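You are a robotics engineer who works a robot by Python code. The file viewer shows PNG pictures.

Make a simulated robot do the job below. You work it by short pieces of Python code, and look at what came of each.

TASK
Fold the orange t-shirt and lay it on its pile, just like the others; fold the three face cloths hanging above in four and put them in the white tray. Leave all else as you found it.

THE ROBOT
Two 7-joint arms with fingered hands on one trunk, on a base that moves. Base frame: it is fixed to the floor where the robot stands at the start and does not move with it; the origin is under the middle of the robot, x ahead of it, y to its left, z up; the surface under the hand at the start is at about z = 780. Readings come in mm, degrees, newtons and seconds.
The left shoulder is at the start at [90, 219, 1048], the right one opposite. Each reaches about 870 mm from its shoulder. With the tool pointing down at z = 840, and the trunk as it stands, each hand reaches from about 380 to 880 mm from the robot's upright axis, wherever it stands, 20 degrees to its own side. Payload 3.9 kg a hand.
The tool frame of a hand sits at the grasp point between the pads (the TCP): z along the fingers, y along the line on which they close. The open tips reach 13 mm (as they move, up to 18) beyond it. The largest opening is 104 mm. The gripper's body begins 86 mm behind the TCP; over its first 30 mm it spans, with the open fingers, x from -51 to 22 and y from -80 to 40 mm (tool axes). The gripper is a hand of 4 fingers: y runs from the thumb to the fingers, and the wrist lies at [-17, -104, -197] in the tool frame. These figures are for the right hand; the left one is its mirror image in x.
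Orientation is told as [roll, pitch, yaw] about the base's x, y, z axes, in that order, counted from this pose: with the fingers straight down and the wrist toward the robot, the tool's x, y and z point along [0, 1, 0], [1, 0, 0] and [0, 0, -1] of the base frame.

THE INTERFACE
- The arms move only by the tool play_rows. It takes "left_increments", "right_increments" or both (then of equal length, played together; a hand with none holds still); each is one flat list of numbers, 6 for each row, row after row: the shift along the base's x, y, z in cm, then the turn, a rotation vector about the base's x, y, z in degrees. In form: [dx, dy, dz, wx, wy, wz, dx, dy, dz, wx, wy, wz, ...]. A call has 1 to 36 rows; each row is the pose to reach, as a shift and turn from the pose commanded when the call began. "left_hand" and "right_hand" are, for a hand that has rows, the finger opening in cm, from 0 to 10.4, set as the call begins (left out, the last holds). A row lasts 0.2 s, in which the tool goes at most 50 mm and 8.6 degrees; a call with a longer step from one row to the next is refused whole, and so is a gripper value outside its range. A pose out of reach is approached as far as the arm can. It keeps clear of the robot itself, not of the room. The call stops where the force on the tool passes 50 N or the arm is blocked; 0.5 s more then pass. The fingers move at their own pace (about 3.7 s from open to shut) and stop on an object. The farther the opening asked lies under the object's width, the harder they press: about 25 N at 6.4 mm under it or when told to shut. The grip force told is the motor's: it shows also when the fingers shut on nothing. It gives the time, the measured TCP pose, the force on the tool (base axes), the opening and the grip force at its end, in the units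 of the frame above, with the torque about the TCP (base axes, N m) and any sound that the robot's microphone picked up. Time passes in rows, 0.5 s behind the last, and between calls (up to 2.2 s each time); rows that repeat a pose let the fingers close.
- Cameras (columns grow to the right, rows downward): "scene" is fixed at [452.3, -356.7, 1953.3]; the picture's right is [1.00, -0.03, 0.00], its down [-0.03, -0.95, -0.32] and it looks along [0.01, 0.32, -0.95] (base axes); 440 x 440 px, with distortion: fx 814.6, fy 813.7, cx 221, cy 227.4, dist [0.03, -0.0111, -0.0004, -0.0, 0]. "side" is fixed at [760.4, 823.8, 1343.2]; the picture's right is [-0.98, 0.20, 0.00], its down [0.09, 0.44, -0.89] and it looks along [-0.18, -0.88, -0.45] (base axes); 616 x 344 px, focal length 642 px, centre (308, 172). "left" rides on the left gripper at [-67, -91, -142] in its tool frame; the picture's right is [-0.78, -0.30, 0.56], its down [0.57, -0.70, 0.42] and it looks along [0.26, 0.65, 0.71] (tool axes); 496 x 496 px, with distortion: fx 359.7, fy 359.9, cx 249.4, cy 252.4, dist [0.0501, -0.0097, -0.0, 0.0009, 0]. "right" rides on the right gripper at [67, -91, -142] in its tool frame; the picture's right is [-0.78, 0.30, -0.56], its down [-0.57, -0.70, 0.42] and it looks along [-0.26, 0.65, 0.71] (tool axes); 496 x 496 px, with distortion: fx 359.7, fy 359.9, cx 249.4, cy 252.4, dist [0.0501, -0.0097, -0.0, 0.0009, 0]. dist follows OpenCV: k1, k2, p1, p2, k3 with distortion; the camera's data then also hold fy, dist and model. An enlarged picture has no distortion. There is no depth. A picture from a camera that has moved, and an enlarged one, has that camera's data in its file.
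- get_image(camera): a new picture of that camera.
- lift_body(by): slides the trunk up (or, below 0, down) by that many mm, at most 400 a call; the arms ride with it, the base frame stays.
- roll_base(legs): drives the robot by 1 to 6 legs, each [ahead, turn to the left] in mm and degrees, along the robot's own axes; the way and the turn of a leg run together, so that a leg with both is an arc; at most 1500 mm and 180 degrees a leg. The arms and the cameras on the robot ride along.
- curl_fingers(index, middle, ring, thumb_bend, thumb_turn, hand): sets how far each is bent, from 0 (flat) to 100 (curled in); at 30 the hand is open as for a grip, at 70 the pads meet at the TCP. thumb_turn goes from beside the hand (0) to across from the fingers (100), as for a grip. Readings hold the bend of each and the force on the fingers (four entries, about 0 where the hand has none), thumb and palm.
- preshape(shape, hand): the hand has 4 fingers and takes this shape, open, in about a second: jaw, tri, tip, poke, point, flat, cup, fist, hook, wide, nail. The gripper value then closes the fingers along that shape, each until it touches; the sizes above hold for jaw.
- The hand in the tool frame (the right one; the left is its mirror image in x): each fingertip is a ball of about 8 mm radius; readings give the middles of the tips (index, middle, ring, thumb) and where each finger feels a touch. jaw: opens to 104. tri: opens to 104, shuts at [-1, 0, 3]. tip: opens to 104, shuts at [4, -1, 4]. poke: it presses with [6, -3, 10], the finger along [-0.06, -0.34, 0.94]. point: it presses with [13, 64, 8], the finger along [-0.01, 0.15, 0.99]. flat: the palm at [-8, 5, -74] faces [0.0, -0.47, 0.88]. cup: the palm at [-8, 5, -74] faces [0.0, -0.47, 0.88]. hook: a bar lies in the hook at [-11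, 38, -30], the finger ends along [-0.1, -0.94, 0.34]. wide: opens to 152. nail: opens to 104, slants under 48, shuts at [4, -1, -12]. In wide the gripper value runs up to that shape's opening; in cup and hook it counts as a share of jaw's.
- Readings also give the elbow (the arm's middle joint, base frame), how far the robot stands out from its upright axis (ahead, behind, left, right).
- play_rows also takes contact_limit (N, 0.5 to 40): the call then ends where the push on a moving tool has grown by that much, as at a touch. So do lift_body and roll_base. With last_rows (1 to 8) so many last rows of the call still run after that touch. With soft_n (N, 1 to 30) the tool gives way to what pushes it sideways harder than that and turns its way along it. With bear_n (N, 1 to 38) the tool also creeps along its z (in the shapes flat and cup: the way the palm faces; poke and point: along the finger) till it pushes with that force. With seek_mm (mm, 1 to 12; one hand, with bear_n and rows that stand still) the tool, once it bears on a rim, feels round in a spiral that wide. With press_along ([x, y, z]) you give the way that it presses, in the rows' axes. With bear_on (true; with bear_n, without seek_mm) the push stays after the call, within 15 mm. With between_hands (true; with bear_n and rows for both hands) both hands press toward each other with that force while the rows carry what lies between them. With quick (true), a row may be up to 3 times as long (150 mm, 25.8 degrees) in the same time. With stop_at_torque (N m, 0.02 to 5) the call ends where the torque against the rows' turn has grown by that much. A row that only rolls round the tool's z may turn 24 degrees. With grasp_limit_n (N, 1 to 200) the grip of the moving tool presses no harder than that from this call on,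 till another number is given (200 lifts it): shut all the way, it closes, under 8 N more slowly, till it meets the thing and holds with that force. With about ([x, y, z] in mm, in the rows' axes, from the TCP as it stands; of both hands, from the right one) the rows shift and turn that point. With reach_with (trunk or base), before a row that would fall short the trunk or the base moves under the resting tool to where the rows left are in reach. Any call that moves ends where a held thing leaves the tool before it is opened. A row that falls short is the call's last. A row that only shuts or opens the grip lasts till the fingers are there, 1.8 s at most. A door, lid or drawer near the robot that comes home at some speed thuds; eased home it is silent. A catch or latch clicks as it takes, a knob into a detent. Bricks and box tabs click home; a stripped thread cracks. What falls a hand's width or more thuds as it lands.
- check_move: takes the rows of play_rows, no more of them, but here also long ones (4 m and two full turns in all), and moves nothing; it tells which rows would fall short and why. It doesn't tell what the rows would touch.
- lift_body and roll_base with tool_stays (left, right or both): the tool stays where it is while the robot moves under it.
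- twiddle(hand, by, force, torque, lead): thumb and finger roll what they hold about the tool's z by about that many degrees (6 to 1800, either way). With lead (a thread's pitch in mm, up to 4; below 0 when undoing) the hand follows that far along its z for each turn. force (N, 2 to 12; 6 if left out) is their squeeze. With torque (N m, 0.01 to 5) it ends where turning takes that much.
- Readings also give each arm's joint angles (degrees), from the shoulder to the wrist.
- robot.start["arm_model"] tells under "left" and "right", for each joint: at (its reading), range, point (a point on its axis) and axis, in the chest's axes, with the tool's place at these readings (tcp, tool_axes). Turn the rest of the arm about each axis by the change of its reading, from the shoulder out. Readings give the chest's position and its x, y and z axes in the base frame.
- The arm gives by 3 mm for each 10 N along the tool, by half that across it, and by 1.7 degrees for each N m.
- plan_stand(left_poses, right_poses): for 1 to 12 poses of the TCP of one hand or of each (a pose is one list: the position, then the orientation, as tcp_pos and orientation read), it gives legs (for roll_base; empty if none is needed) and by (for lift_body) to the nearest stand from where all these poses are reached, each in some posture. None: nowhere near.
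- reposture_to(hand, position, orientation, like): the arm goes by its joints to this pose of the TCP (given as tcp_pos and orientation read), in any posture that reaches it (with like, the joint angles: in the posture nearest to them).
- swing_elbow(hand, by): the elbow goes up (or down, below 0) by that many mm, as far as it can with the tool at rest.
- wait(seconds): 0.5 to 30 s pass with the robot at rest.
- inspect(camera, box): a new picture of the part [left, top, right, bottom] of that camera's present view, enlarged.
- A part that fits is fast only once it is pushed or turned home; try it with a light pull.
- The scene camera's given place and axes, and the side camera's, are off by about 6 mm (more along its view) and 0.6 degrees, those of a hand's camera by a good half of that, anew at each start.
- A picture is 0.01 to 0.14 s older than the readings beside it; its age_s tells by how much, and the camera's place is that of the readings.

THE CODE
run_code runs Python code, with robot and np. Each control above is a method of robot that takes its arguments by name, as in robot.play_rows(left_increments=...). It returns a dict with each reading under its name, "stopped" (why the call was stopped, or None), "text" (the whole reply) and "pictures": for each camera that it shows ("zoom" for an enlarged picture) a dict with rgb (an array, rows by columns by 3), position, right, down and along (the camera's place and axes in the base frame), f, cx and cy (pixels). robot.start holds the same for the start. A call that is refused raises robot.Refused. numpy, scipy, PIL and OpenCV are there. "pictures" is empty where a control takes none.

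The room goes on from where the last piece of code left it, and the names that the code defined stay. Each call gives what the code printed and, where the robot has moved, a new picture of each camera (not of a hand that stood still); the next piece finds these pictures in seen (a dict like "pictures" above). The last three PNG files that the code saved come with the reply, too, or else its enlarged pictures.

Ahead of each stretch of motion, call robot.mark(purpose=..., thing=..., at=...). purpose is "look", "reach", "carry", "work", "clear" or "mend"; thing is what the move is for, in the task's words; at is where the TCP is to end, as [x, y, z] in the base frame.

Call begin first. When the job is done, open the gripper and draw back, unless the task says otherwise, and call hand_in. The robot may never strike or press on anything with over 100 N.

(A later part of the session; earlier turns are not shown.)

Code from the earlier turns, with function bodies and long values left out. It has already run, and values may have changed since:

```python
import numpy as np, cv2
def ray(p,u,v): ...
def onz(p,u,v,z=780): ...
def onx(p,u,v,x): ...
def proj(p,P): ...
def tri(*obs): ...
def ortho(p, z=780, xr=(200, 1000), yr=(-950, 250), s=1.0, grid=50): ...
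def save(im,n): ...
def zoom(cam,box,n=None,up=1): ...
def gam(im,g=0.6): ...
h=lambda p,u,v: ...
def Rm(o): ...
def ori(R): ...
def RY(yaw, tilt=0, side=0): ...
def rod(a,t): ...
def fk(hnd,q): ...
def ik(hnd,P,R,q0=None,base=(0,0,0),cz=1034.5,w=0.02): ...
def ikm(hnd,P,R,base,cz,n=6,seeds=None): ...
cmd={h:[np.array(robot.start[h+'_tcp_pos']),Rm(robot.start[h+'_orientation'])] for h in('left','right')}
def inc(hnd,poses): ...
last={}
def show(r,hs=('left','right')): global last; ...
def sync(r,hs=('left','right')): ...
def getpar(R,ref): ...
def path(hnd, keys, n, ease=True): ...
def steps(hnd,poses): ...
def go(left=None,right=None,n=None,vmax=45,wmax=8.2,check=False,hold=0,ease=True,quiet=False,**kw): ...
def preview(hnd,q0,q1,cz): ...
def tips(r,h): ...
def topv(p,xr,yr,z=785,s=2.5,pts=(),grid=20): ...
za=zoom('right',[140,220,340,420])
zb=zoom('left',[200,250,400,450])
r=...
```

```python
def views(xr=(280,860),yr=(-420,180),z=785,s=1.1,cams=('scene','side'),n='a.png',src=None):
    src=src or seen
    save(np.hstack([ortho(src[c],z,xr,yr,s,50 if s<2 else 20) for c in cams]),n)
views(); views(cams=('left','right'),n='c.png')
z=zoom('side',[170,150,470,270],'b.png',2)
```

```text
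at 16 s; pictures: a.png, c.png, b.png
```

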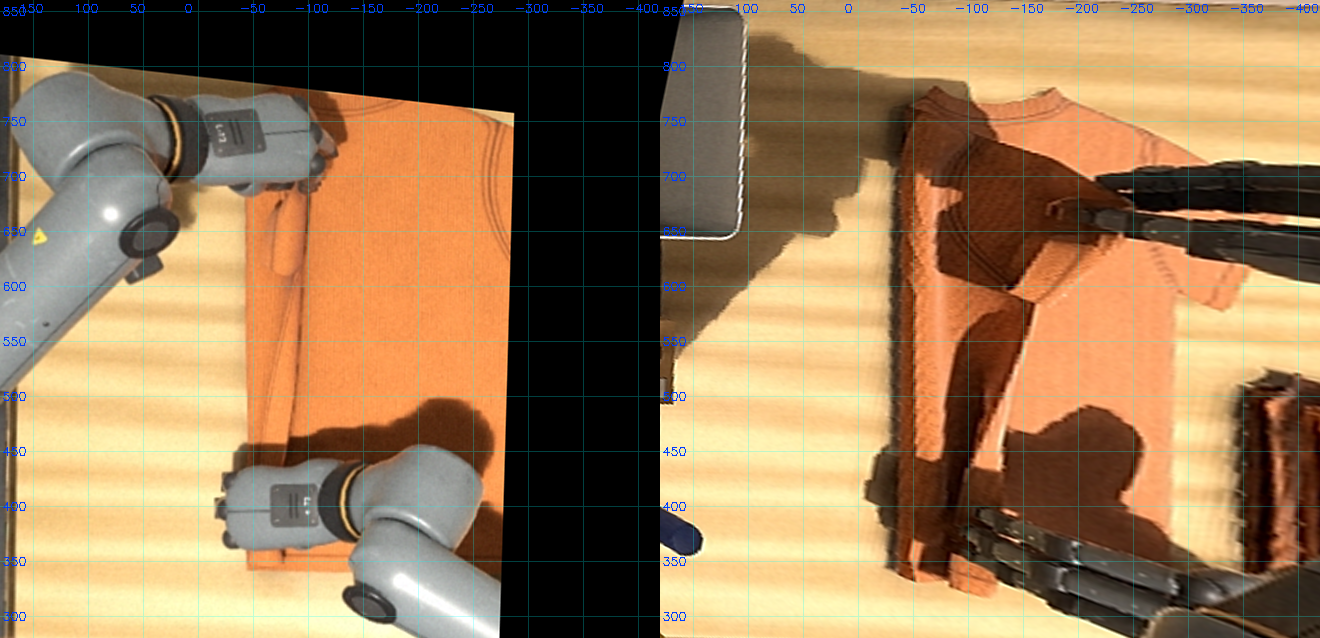

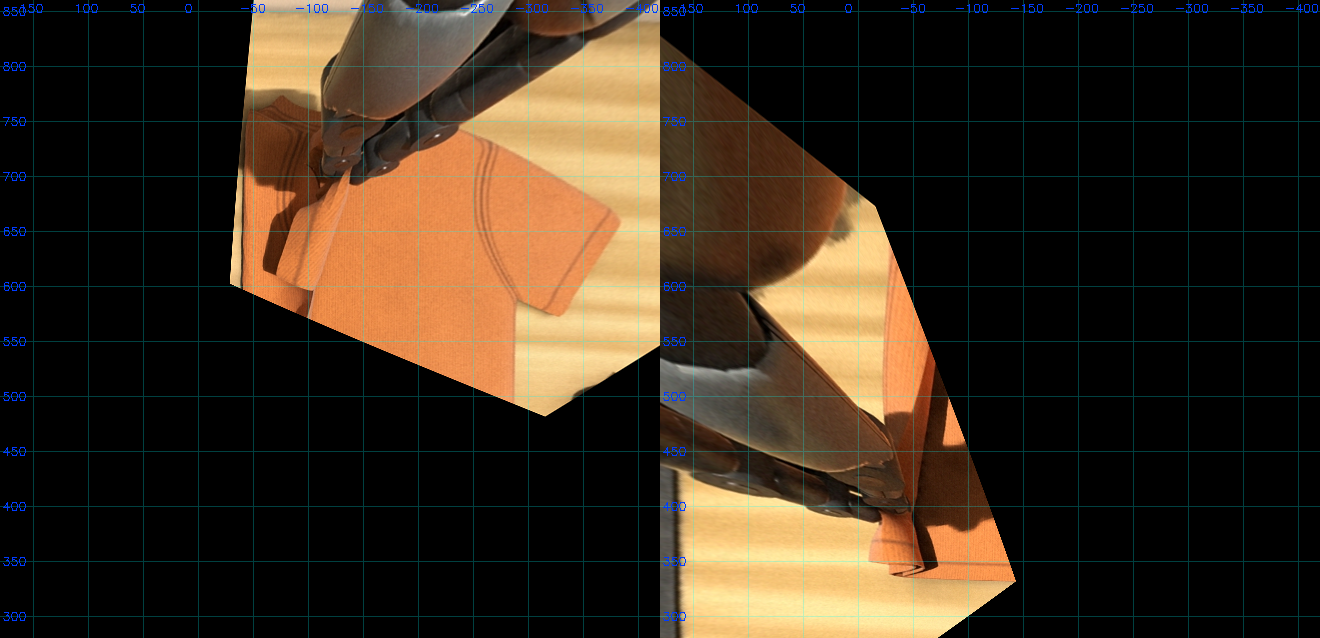

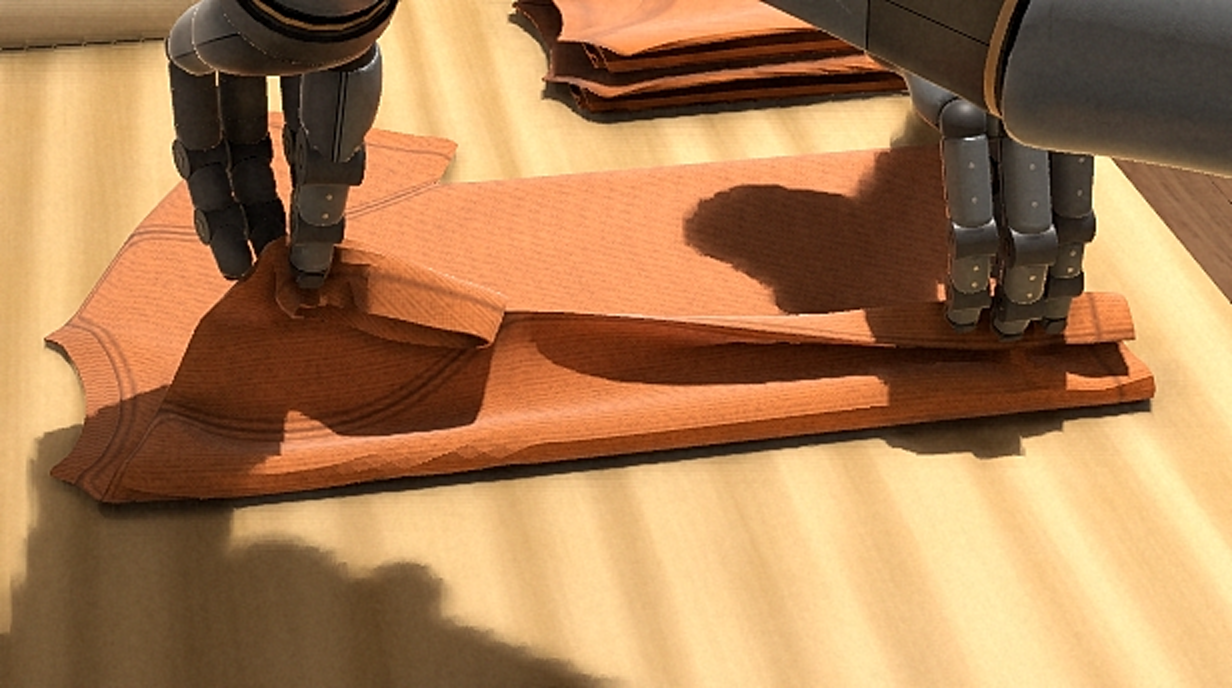

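```python
r=go(left=[(1,670,-139,808,-77,-5)],right=[(1,384.5,-77,815,90,31)],n=5)
robot.mark(purpose='clear',thing='orange t-shirt',at=[655,-150,890])
r=go(left=[(0.4,670,-142,810,-77,-5),(0.7,668,-152,835,-76,-2),(1,645,-150,890,-75)],right=[(0.4,384.5,-81,819,90,31),(0.7,386,-98,840,90,26),(1,400,-140,890,90,12)],n=9,ease=False,left_hand=3.2,right_hand=3.4)
views(); z=zoom('side',[170,150,470,270],'b.png',2)
```

```text
5 rows
t 17.4 stopped None chest [0.4, 0.8, 1094.6]
  left [669.5, -136.9, 801.9] [-0.2, 5.0, -77.0] F [-0.5, 0.0, 0.0] w 0.0 g 24.9 ff [0.0, 0.1, 0.0, 0.0, 0.1, 0.0] elb [350.8, 97.0, 1066.1] q [84.5, -4.3, -57.5, 20.6, 91.1, -61.6, -44.5]
  right [385.6, -77.1, 812.1] [0.2, -30.6, 90.0] F [0.3, -0.5, -0.1] w 0.0 g 25.3 ff [0.0, 0.1, 0.0, 0.0, 0.1, 0.0] elb [117.1, -472.1, 952.1] q [4.7, 62.0, -20.5, 129.9, 114.0, -52.5, -61.3]
  > left joints allow a turn about the tool's z of: [0.0, 0.0]
  > right joints allow a turn about the tool's z of: [30.0, -160.0]
9 rows
t 20.5 stopped None chest [0.0, 0.3, 1094.7]
  left [645.4, -148.6, 885.5] [-0.2, 0.2, -74.7] F [-0.1, 0.0, -0.4] w 31.9 g 0.0 ff [0.1, 0.0, 0.0, 0.0, 0.1, 0.1] elb [375.9, 195.0, 1061.8] q [79.1, 14.9, -58.3, 60.8, 84.9, -62.0, -19.7]
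  right [400.7, -140.3, 887.6] [0.4, -11.8, 89.9] F [-0.1, -0.5, 0.0] w 33.8 g 0.0 ff [0.0, 0.1, 0.0, 0.1, 0.1, 0.1] elb [141.9, -498.9, 1033.1] q [14.4, 76.5, -11.9, 134.8, 114.7, -62.9, -43.6]
  > left joints allow a turn about the tool's z of: [20.0, -110.0]
  > right joints allow a turn about the tool's z of: [20.0, -170.0]
at 21 s; pictures: scene, right, left, side, a.png, b.png
```

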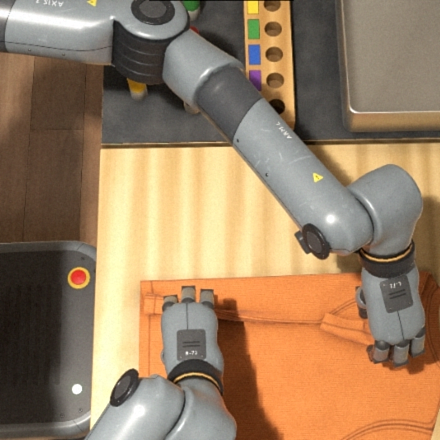

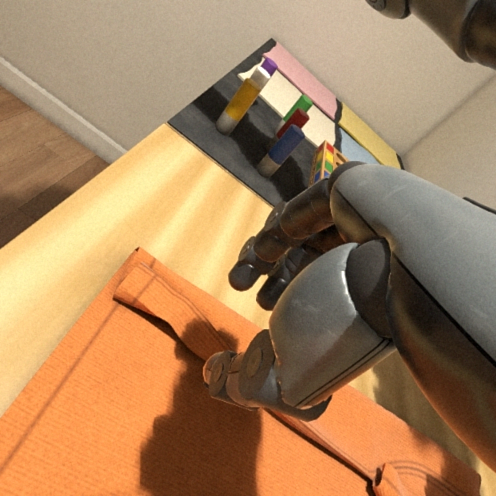

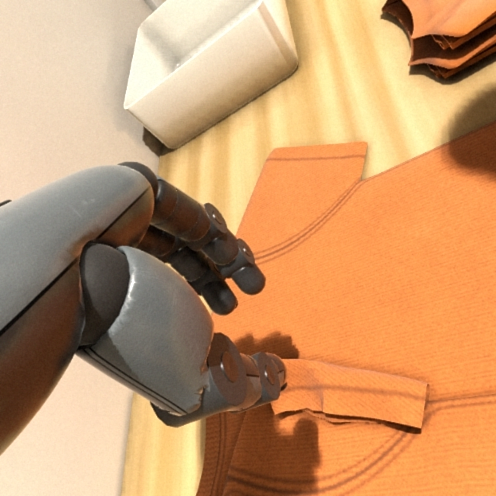

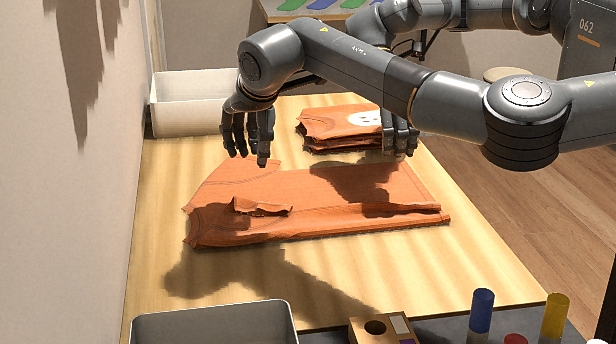

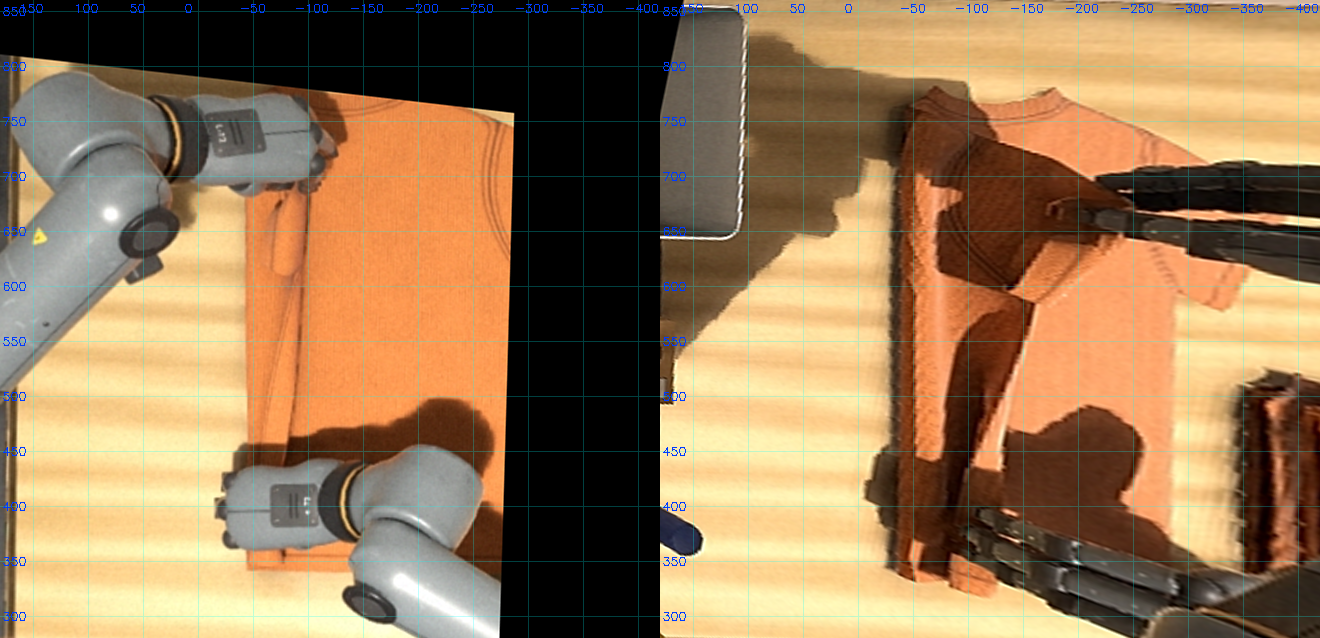

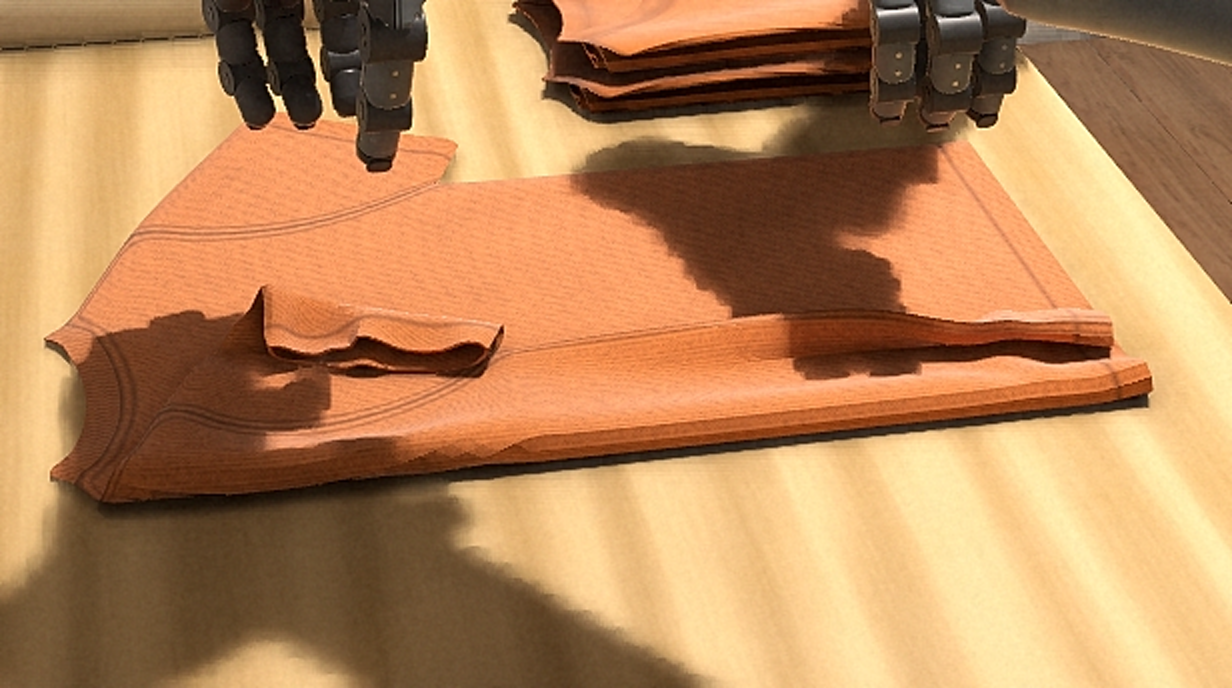

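```python
def snap(cams=('scene','side','left','right')):
    return {c:robot.get_image(camera=c)['pictures'][c] for c in cams}
C=snap()
views(src=C,xr=(310,810),yr=(-220,0),z=795,s=1.6,cams=('scene','side','left','right'))
zs=z; zl=zoom('left',[240,300,460,470],'b.png',2); zr=zoom('right',[90,220,310,400],'c.png',2)
```

```text
at 21 s; pictures: a.png, b.png, c.png
```

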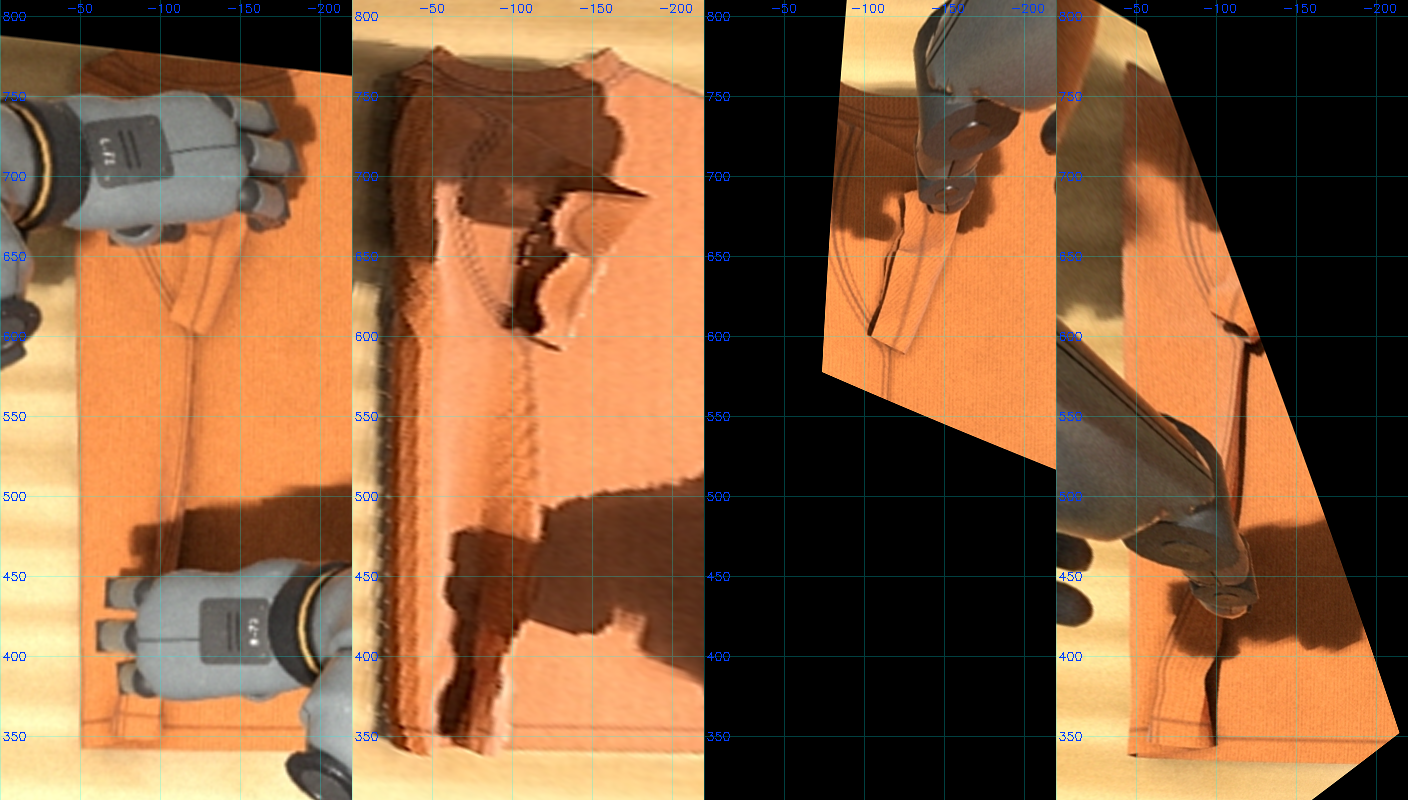

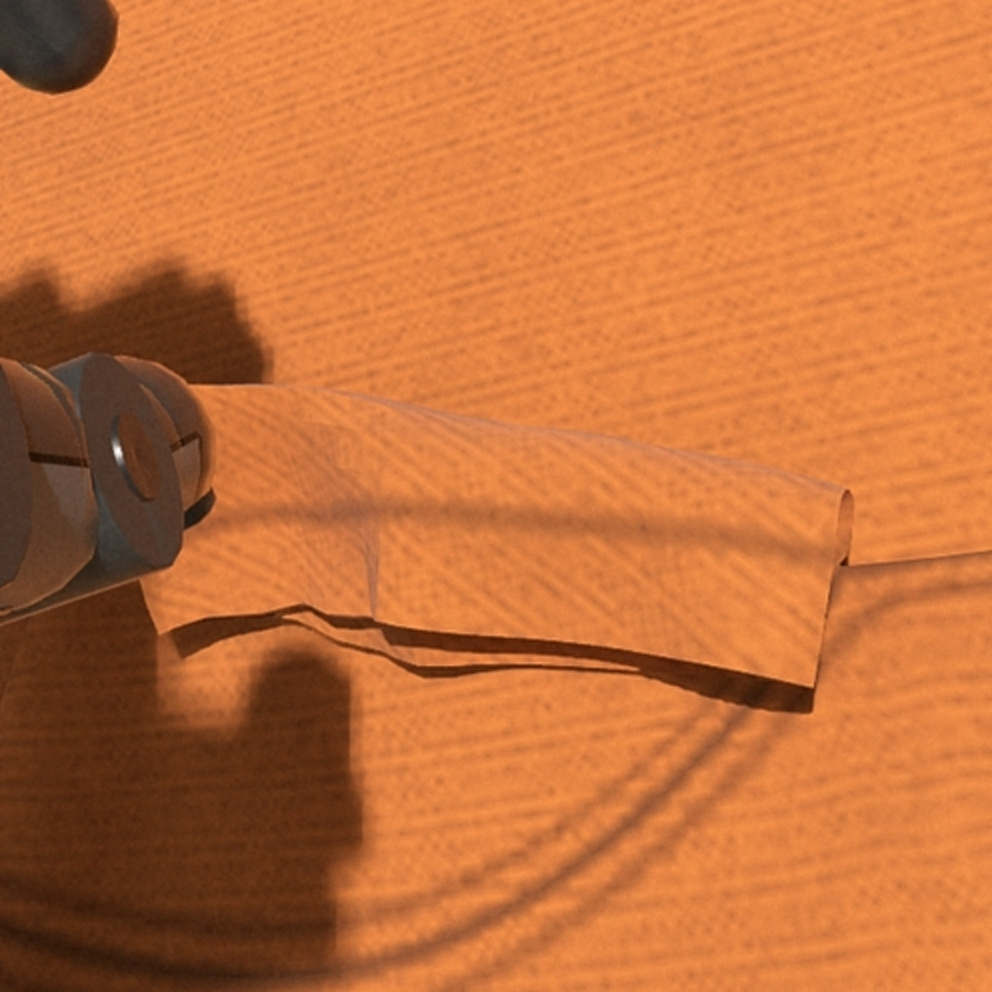

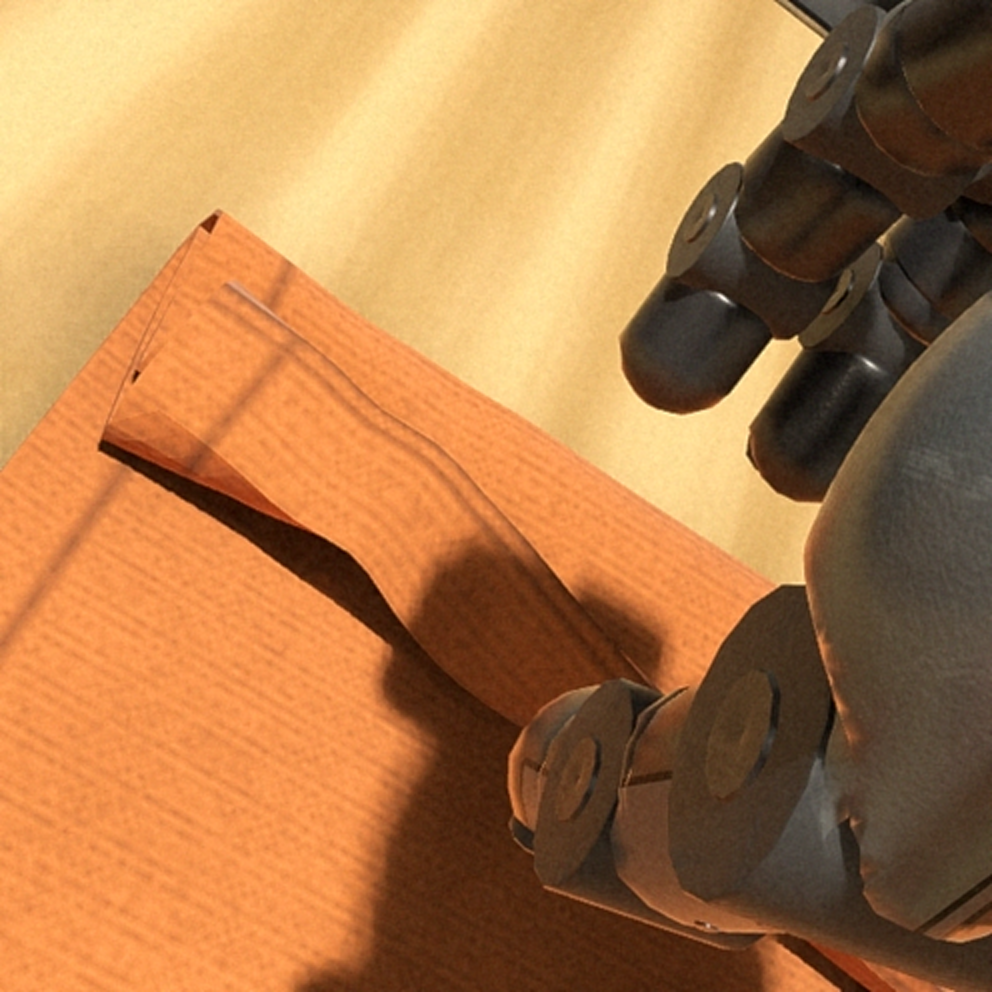

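```python
print('cuff near end free',tri(h(zs,488,345),h(zl,812,688)),'crease',tri(h(zs,502,325),h(zl,850,490)))
print('cuff far free',tri(h(zs,270,345),h(zl,160,632)))
print('armpit',tri(h(zs,500,355),h(zl,845,568)))
print('hem tab free',tri(h(zs,1112,343),h(zr,228,285)),'crease',tri(h(zs,1108,310),h(zr,102,442)),'corner',tri(h(zs,1152,378),h(zr,217,212)))
```

```text
cuff near end free (array([ 600. , -104.1,  801.2]), [1.4, 1.4]) crease (array([ 589.7, -125.2,  797.7]), [1.9, 1.9])
cuff far free (array([ 687.7, -125.1,  799. ]), [1.5, 1.5])
armpit (array([ 593.4, -117.8,  788. ]), [0.6, 0.6])
hem tab free (array([346.4, -60.6, 797.3]), [0.2, 0.2]) crease (array([339.2, -95.2, 792.6]), [5.3, 5.3]) corner (array([337.4, -40.8, 790.7]), [1.0, 1.0])
at 21 s; pictures: none, as the robot has not moved
```

```python
sync(last)
robot.mark(purpose='work',thing='orange t-shirt',at=[636,-175,803])
r=go(left=[(0.2,640,-88,840,-78,-4),(0.36,640,-70,803,-78,-7),(0.46,640,-82,801,-78,-7),(0.86,630,-165,800,-74,-6),(1,622,-175,822,-72,-3)],
     right=[(0.2,381,-88,842,90,-5),(0.36,376,-72,809,90,-12),(0.46,376,-84,807,90,-12),(0.86,376,-160,806,90,-12),(1,382,-178,828,90,-8)],n=20,ease=False)
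z=zoom('side',[170,150,470,270],'b.png',2)
```

```text
20 rows
t 25.0 stopped None chest [0.1, 0.0, 1093.7]
  left [621.5, -175.5, 822.0] [0.3, 3.1, -72.2] F [0.0, 0.1, -0.2] w 31.9 g 0.0 ff [0.0, 0.0, 0.0, 0.1, 0.0, 0.0] elb [367.9, 177.1, 1034.0] q [75.3, 10.2, -63.5, 60.9, 77.6, -57.8, -12.4]
  right [382.4, -178.5, 827.6] [-0.3, 7.9, 90.1] F [0.1, -0.4, -0.3] w 33.8 g 0.1 ff [0.0, 0.1, 0.1, 0.0, 0.1, 0.0] elb [150.9, -502.9, 1076.9] q [24.0, 85.4, -31.4, 140.7, 97.5, -62.1, -34.7]
  > left joints allow a turn about the tool's z of: [20.0, -100.0]
  > right joints allow a turn about the tool's z of: [10.0, -80.0]
at 25 s; pictures: scene, right, left, side, b.png
```

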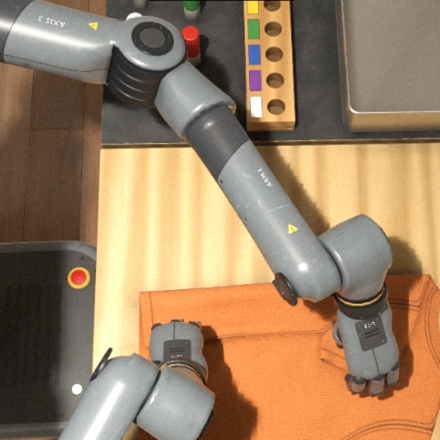

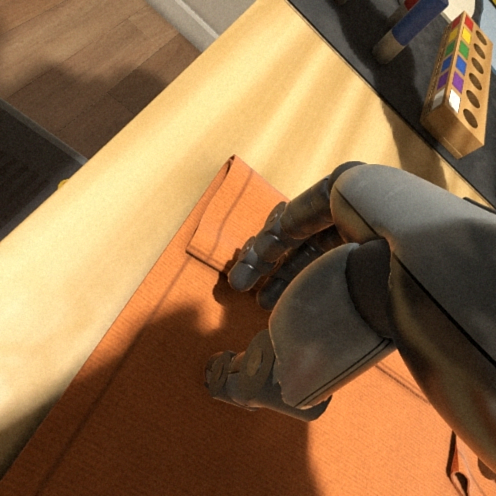

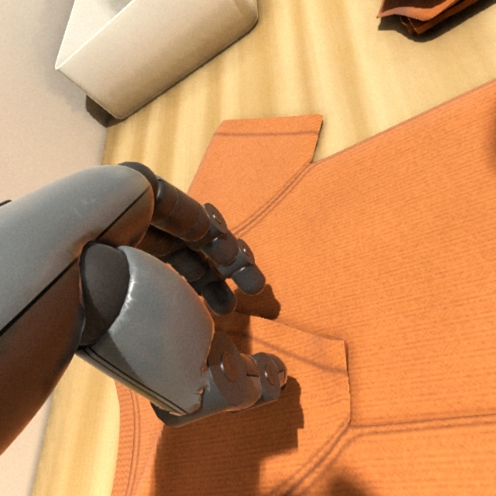

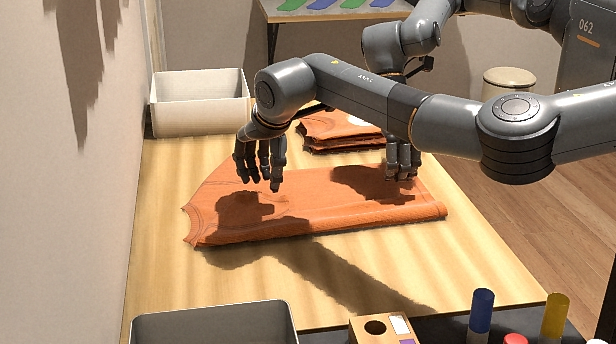

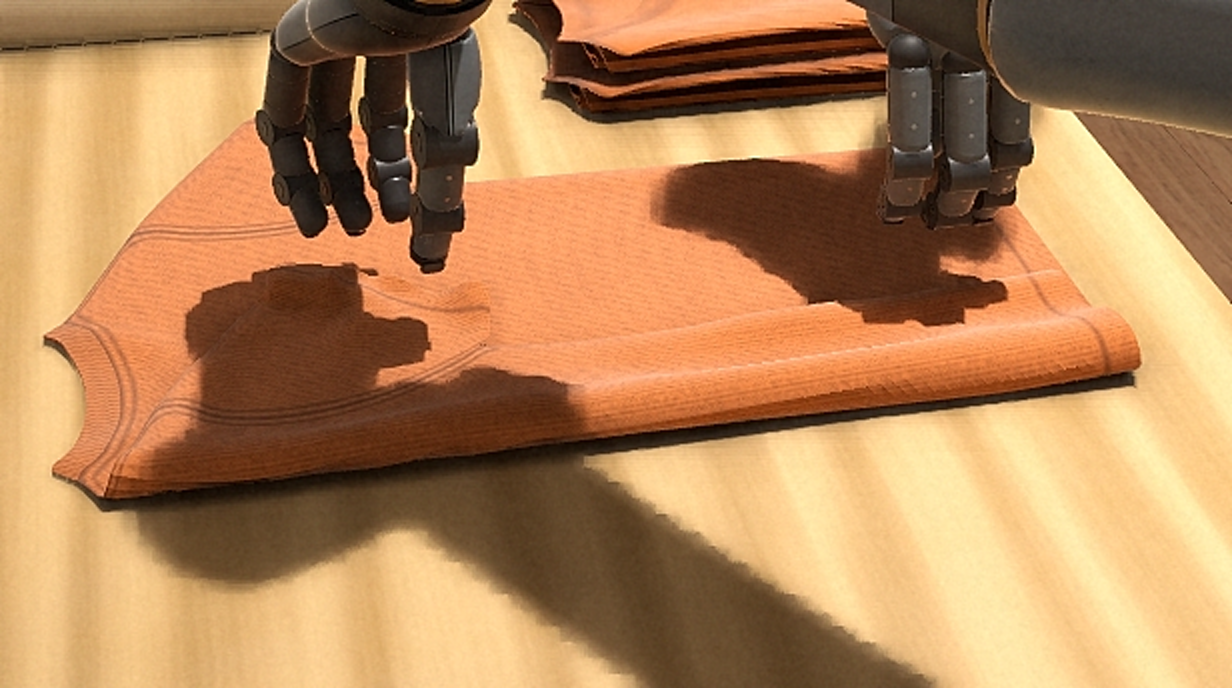

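```python
views(xr=(300,820),yr=(-420,0),z=786,s=1.5,cams=('scene','side'))
views(xr=(300,820),yr=(-420,0),z=783,s=1.5,cams=('left','right'),n='b.png')
```

```text
at 25 s; pictures: a.png, b.png
```

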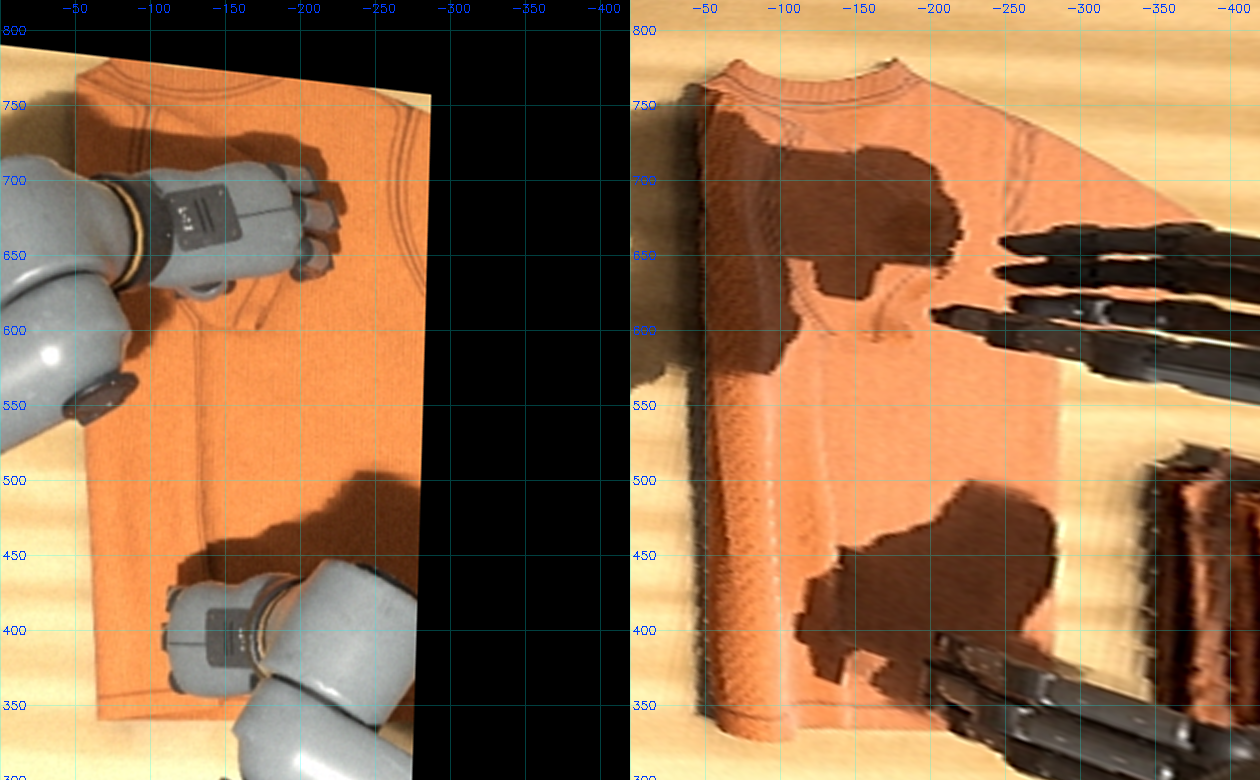

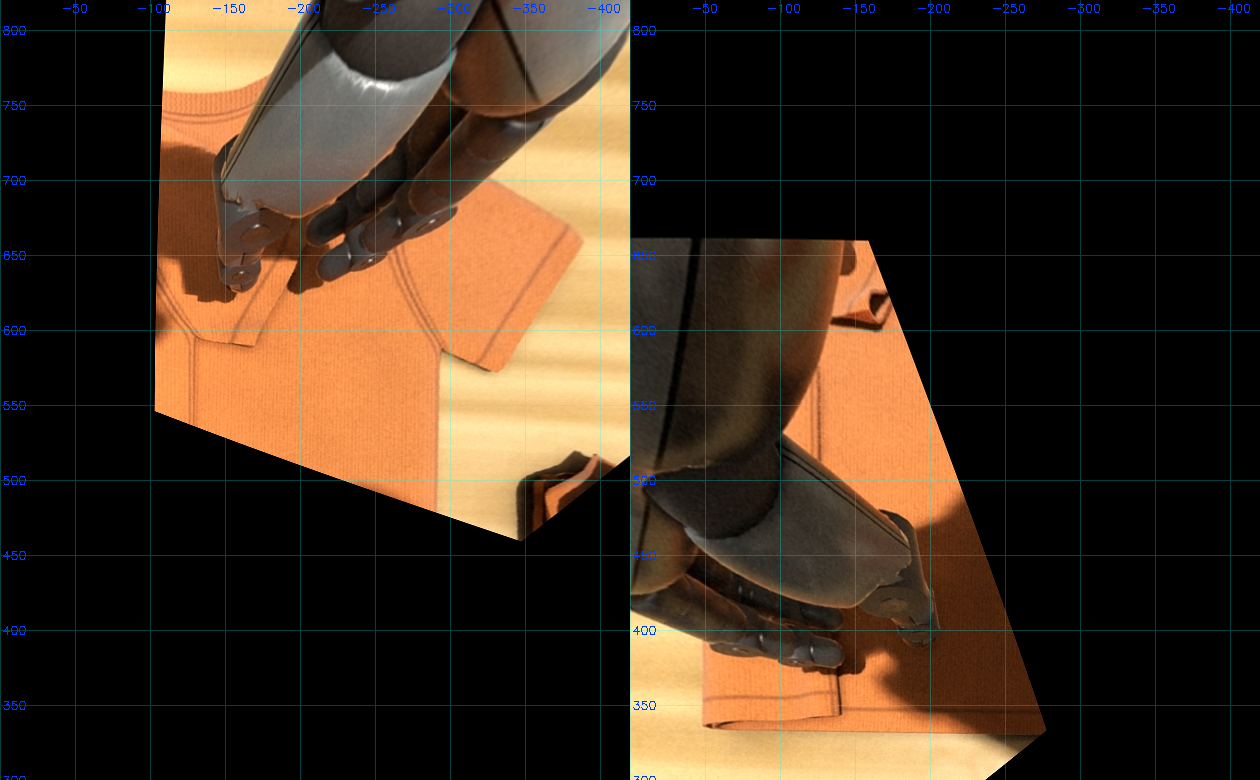

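```python
robot.mark(purpose='reach',thing='orange t-shirt',at=[655,-345,822])
r=go(left=[(0.25,600,-160,865,-75),(0.5,500,-155,880,-82),(0.75,400,-205,868,-88),(1,378,-275,820,-90)],
     right=[(0.25,405,-285,885,86),(0.5,505,-340,895,80),(0.75,610,-347,875,76),(1,655,-345,822,75)],left_hand=2.8,right_hand=4.0)
a=topv(r['pictures']['left'],(300,580),(-400,-140),z=781,pts=tips(last,'left')); b=topv(r['pictures']['right'],(540,820),(-460,-200),z=785,pts=tips(last,'right'))
save(np.hstack([a,b]),'a.png')
```

```text
14 rows
t 28.4 stopped None chest [0.1, -0.0, 1095.1]
  left [377.6, -275.5, 819.0] [0.1, -0.2, -90.0] F [-0.1, 0.1, -0.2] w 29.3 g 0.1 ff [0.0, 0.1, 0.0, 0.0, 0.1, 0.1] elb [353.1, 178.9, 993.2] q [68.0, 8.3, -72.9, 96.9, 61.1, -58.0, 9.3]
  right [655.2, -345.4, 821.1] [-0.1, -0.1, 75.3] F [-0.1, -0.2, 0.1] w 37.9 g 0.0 ff [0.0, 0.0, 0.1, 0.1, 0.0, 0.0] elb [294.1, -410.0, 1029.9] q [53.0, 53.9, -34.7, 58.1, 101.1, -82.3, -69.8]
  > left joints allow a turn about the tool's z of: [70.0, -90.0]
  > right joints allow a turn about the tool's z of: [210.0, -20.0]
Traceback (most recent call last):
  File "code22", line 5, in <module>
    a=topv(r['pictures']['left'],(300,580),(-400,-140),z=781,pts=tips(last,'left')); b=topv(r['pictures']['right'],(540,820),(-460,-200),z=785,pts=tips(last,'right'))
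           ~~~~~~~~~~~~~^^^^^^^^
KeyError: 'left'
at 28 s; pictures: scene, right, left, side
```

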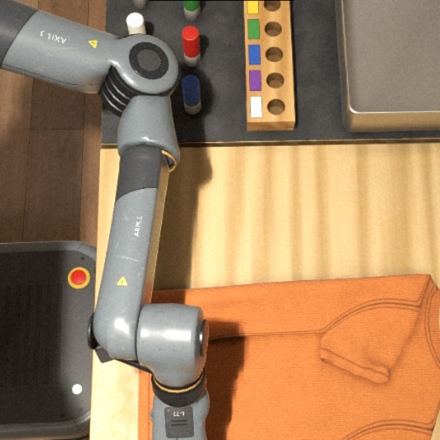

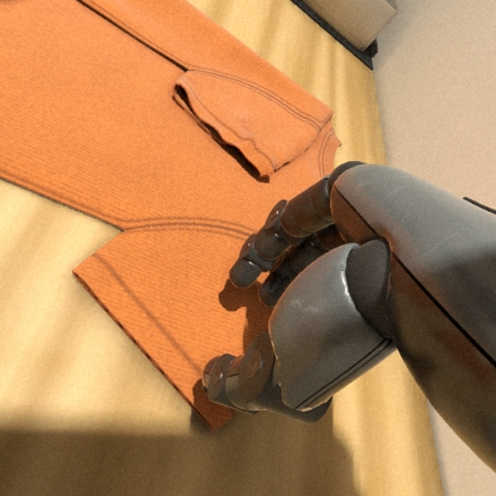

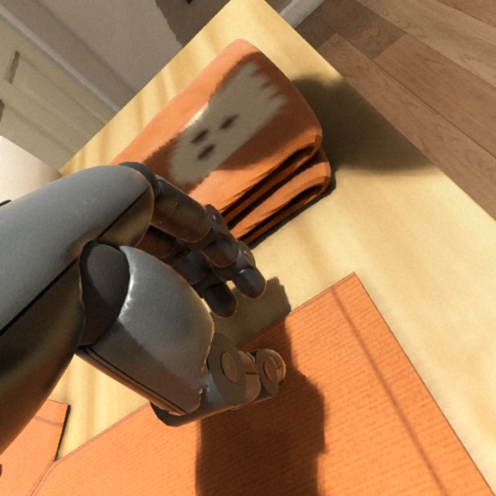

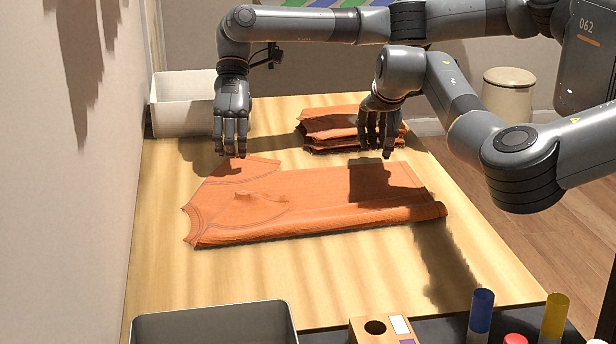

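```python
S2=dict(seen)
a=topv(seen['left'],(300,580),(-400,-140),z=782,pts=tips(last,'left')); b=topv(seen['right'],(540,820),(-460,-200),z=785,pts=tips(last,'right'))
save(np.hstack([a,b]),'a.png')
views(xr=(300,820),yr=(-420,0),z=788,s=1.5,cams=('scene','right'),n='b.png')
```

```text
at 28 s; pictures: a.png, b.png
```

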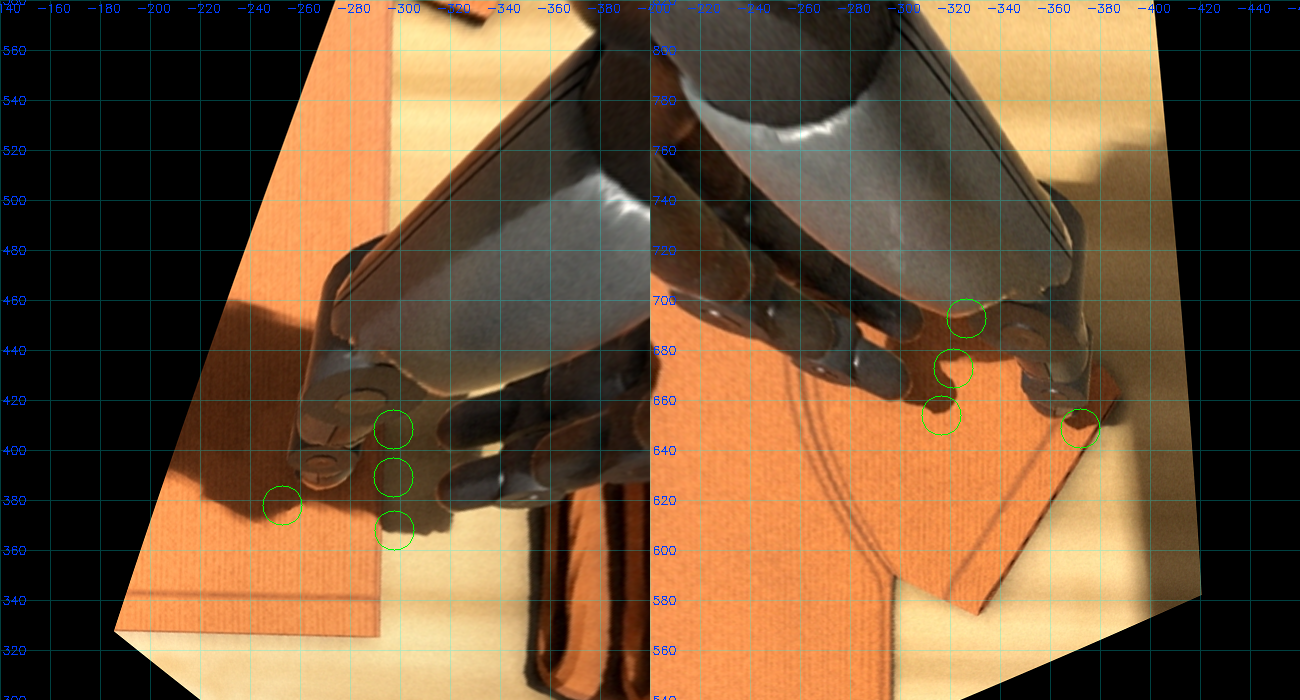

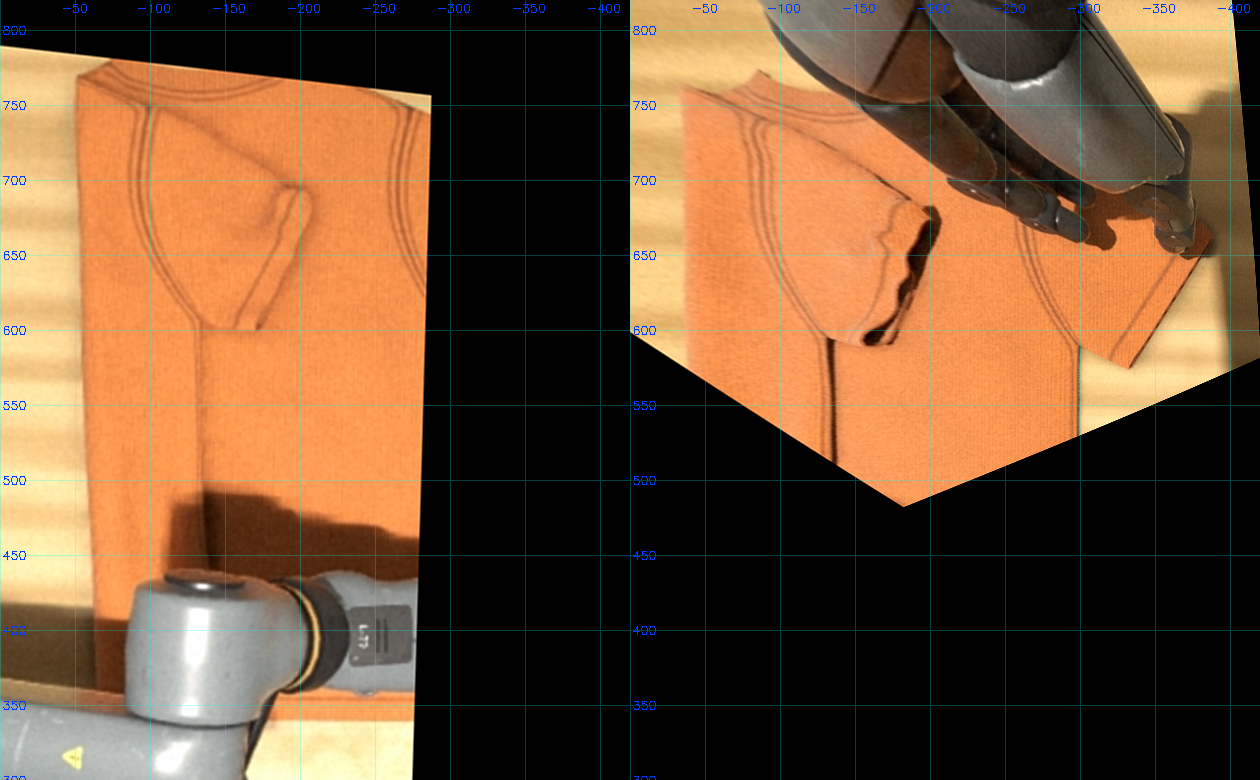

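```python
robot.mark(purpose='reach',thing='orange t-shirt',at=[655,-346,793])
r=go(left=[(1,376,-276,803,-90)],right=[(1,656,-346,804,75)],n=3,hold=6,bear_n=7)
robot.mark(purpose='work',thing='orange t-shirt',at=[660,-326,793])
zl_=cmd['left'][0][2]; zr_=cmd['right'][0][2]
r=go(left=[(1,376,-264,zl_,-90)],right=[(1,660.5,-326,zr_,75)],n=5,hold=3,ease=False,bear_n=7,left_hand=0,right_hand=0)
za=zoom('right',[140,220,340,420]); zb=zoom('left',[170,220,370,420]); save(np.hstack([gam(za['rgb']),gam(zb['rgb'])]),'b.png')
```

```text
3 rows
t 30.7 stopped None chest [-1.4, 0.8, 1095.2]
  left [375.1, -276.0, 791.4] [0.3, 0.0, -90.0] F [0.3, 0.9, 7.6] w 27.4 g 0.1 ff [0.0, 0.0, 0.1, 0.0, 0.0, 0.0] elb [347.0, 176.9, 981.1] q [65.9, 7.4, -75.4, 94.9, 58.9, -55.6, 8.7]
  right [655.3, -345.2, 796.3] [-0.3, 0.0, 75.2] F [-0.5, -1.2, 6.9] w 41.0 g 0.0 ff [0.0, 0.0, 0.0, 0.0, 0.1, 0.0] elb [296.8, -403.0, 1020.2] q [52.1, 51.8, -35.0, 55.3, 99.9, -80.8, -72.2]
  > left joints allow a turn about the tool's z of: [60.0, -80.0]
  > right joints allow a turn about the tool's z of: [200.0, -10.0]
5 rows
t 32.8 stopped None chest [-1.6, 1.0, 1095.2]
  left [376.2, -263.8, 791.1] [0.0, -0.2, -90.0] F [-0.3, 0.4, 6.1] w 0.0 g 24.7 ff [0.1, 0.1, 0.1, 0.0, 0.0, 0.0] elb [348.1, 189.2, 979.2] q [65.0, 9.6, -75.2, 97.2, 59.1, -55.7, 8.4]
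  right [661.0, -325.6, 797.1] [0.0, 0.3, 74.8] F [-1.4, -0.1, 7.8] w 0.0 g 25.5 ff [0.1, 0.0, 0.0, 0.0, 0.1, 0.1] elb [300.9, -397.1, 1019.1] q [52.7, 50.4, -35.6, 56.4, 98.8, -79.8, -69.5]
  > left joints allow a turn about the tool's z of: [70.0, -90.0]
  > right joints allow a turn about the tool's z of: [200.0, -10.0]
at 33 s; pictures: scene, right, left, side, b.png
```

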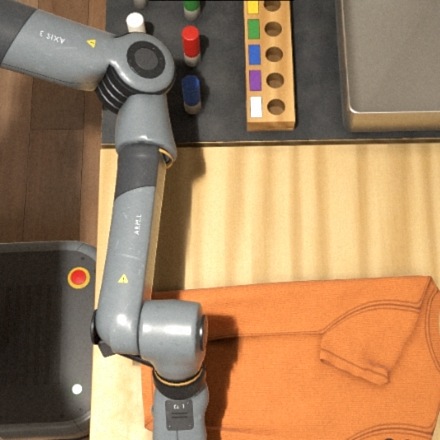

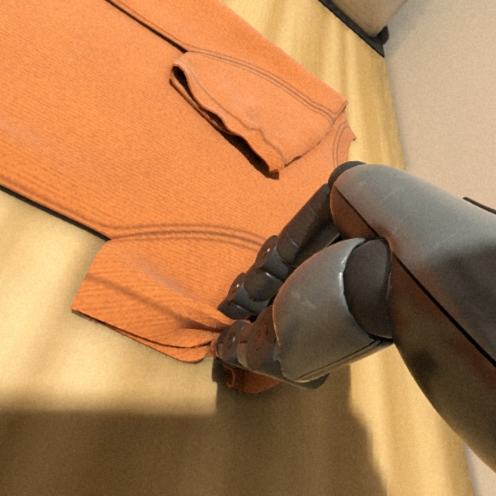

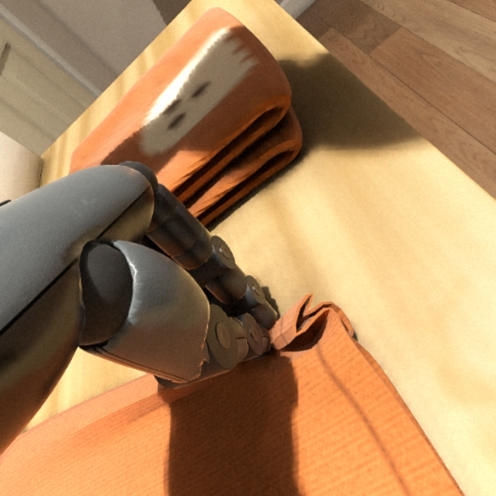

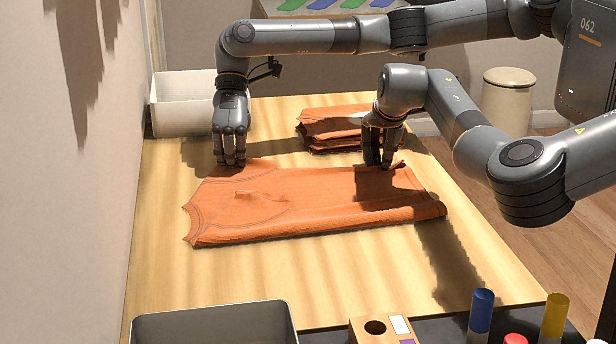

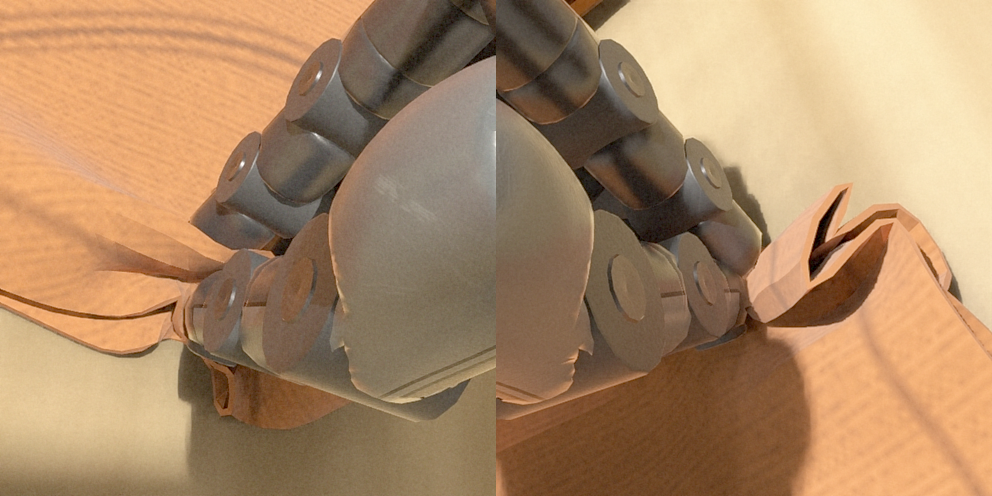

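```python
robot.mark(purpose='work',thing='orange t-shirt',at=[662,-135,820])
r=go(right=[(0.27,661,-298,850,75),(0.55,662,-232,888,77),(0.8,662,-165,860,80),(1,662,-136,822,82,4)],
     left=[(0.27,376,-255,811,-90),(0.55,376,-233,826,-90),(0.8,376,-210,820,-90),(1,376,-198,807,-90)],n=14)
C=snap(); views(src=C,xr=(300,820),yr=(-300,0),z=790,s=1.4,cams=('scene','left','right'))
z=zoom('side',[170,130,470,270],'b.png',2)
```

```text
14 rows
t 36.0 stopped None chest [0.3, -0.1, 1095.4]
  left [377.1, -198.3, 803.0] [-0.3, 0.3, -90.0] F [0.5, -0.2, 0.9] w 0.0 g 25.3 ff [0.1, 0.1, 0.1, 0.1, 0.0, 0.1] elb [347.1, 254.3, 979.1] q [61.4, 21.8, -73.1, 110.9, 59.9, -58.5, 8.0]
  right [661.8, -137.0, 816.1] [0.1, -4.5, 82.1] F [0.0, -0.3, 0.0] w 0.0 g 24.8 ff [0.1, 0.1, 0.1, 0.1, 0.0, 0.1] elb [323.0, -354.9, 1000.2] q [54.7, 40.6, -38.9, 70.3, 95.5, -74.0, -55.7]
  > left joints allow a turn about the tool's z of: [80.0, -100.0]
  > right joints allow a turn about the tool's z of: [110.0, -30.0]
at 36 s; pictures: scene, right, left, side, a.png, b.png
```

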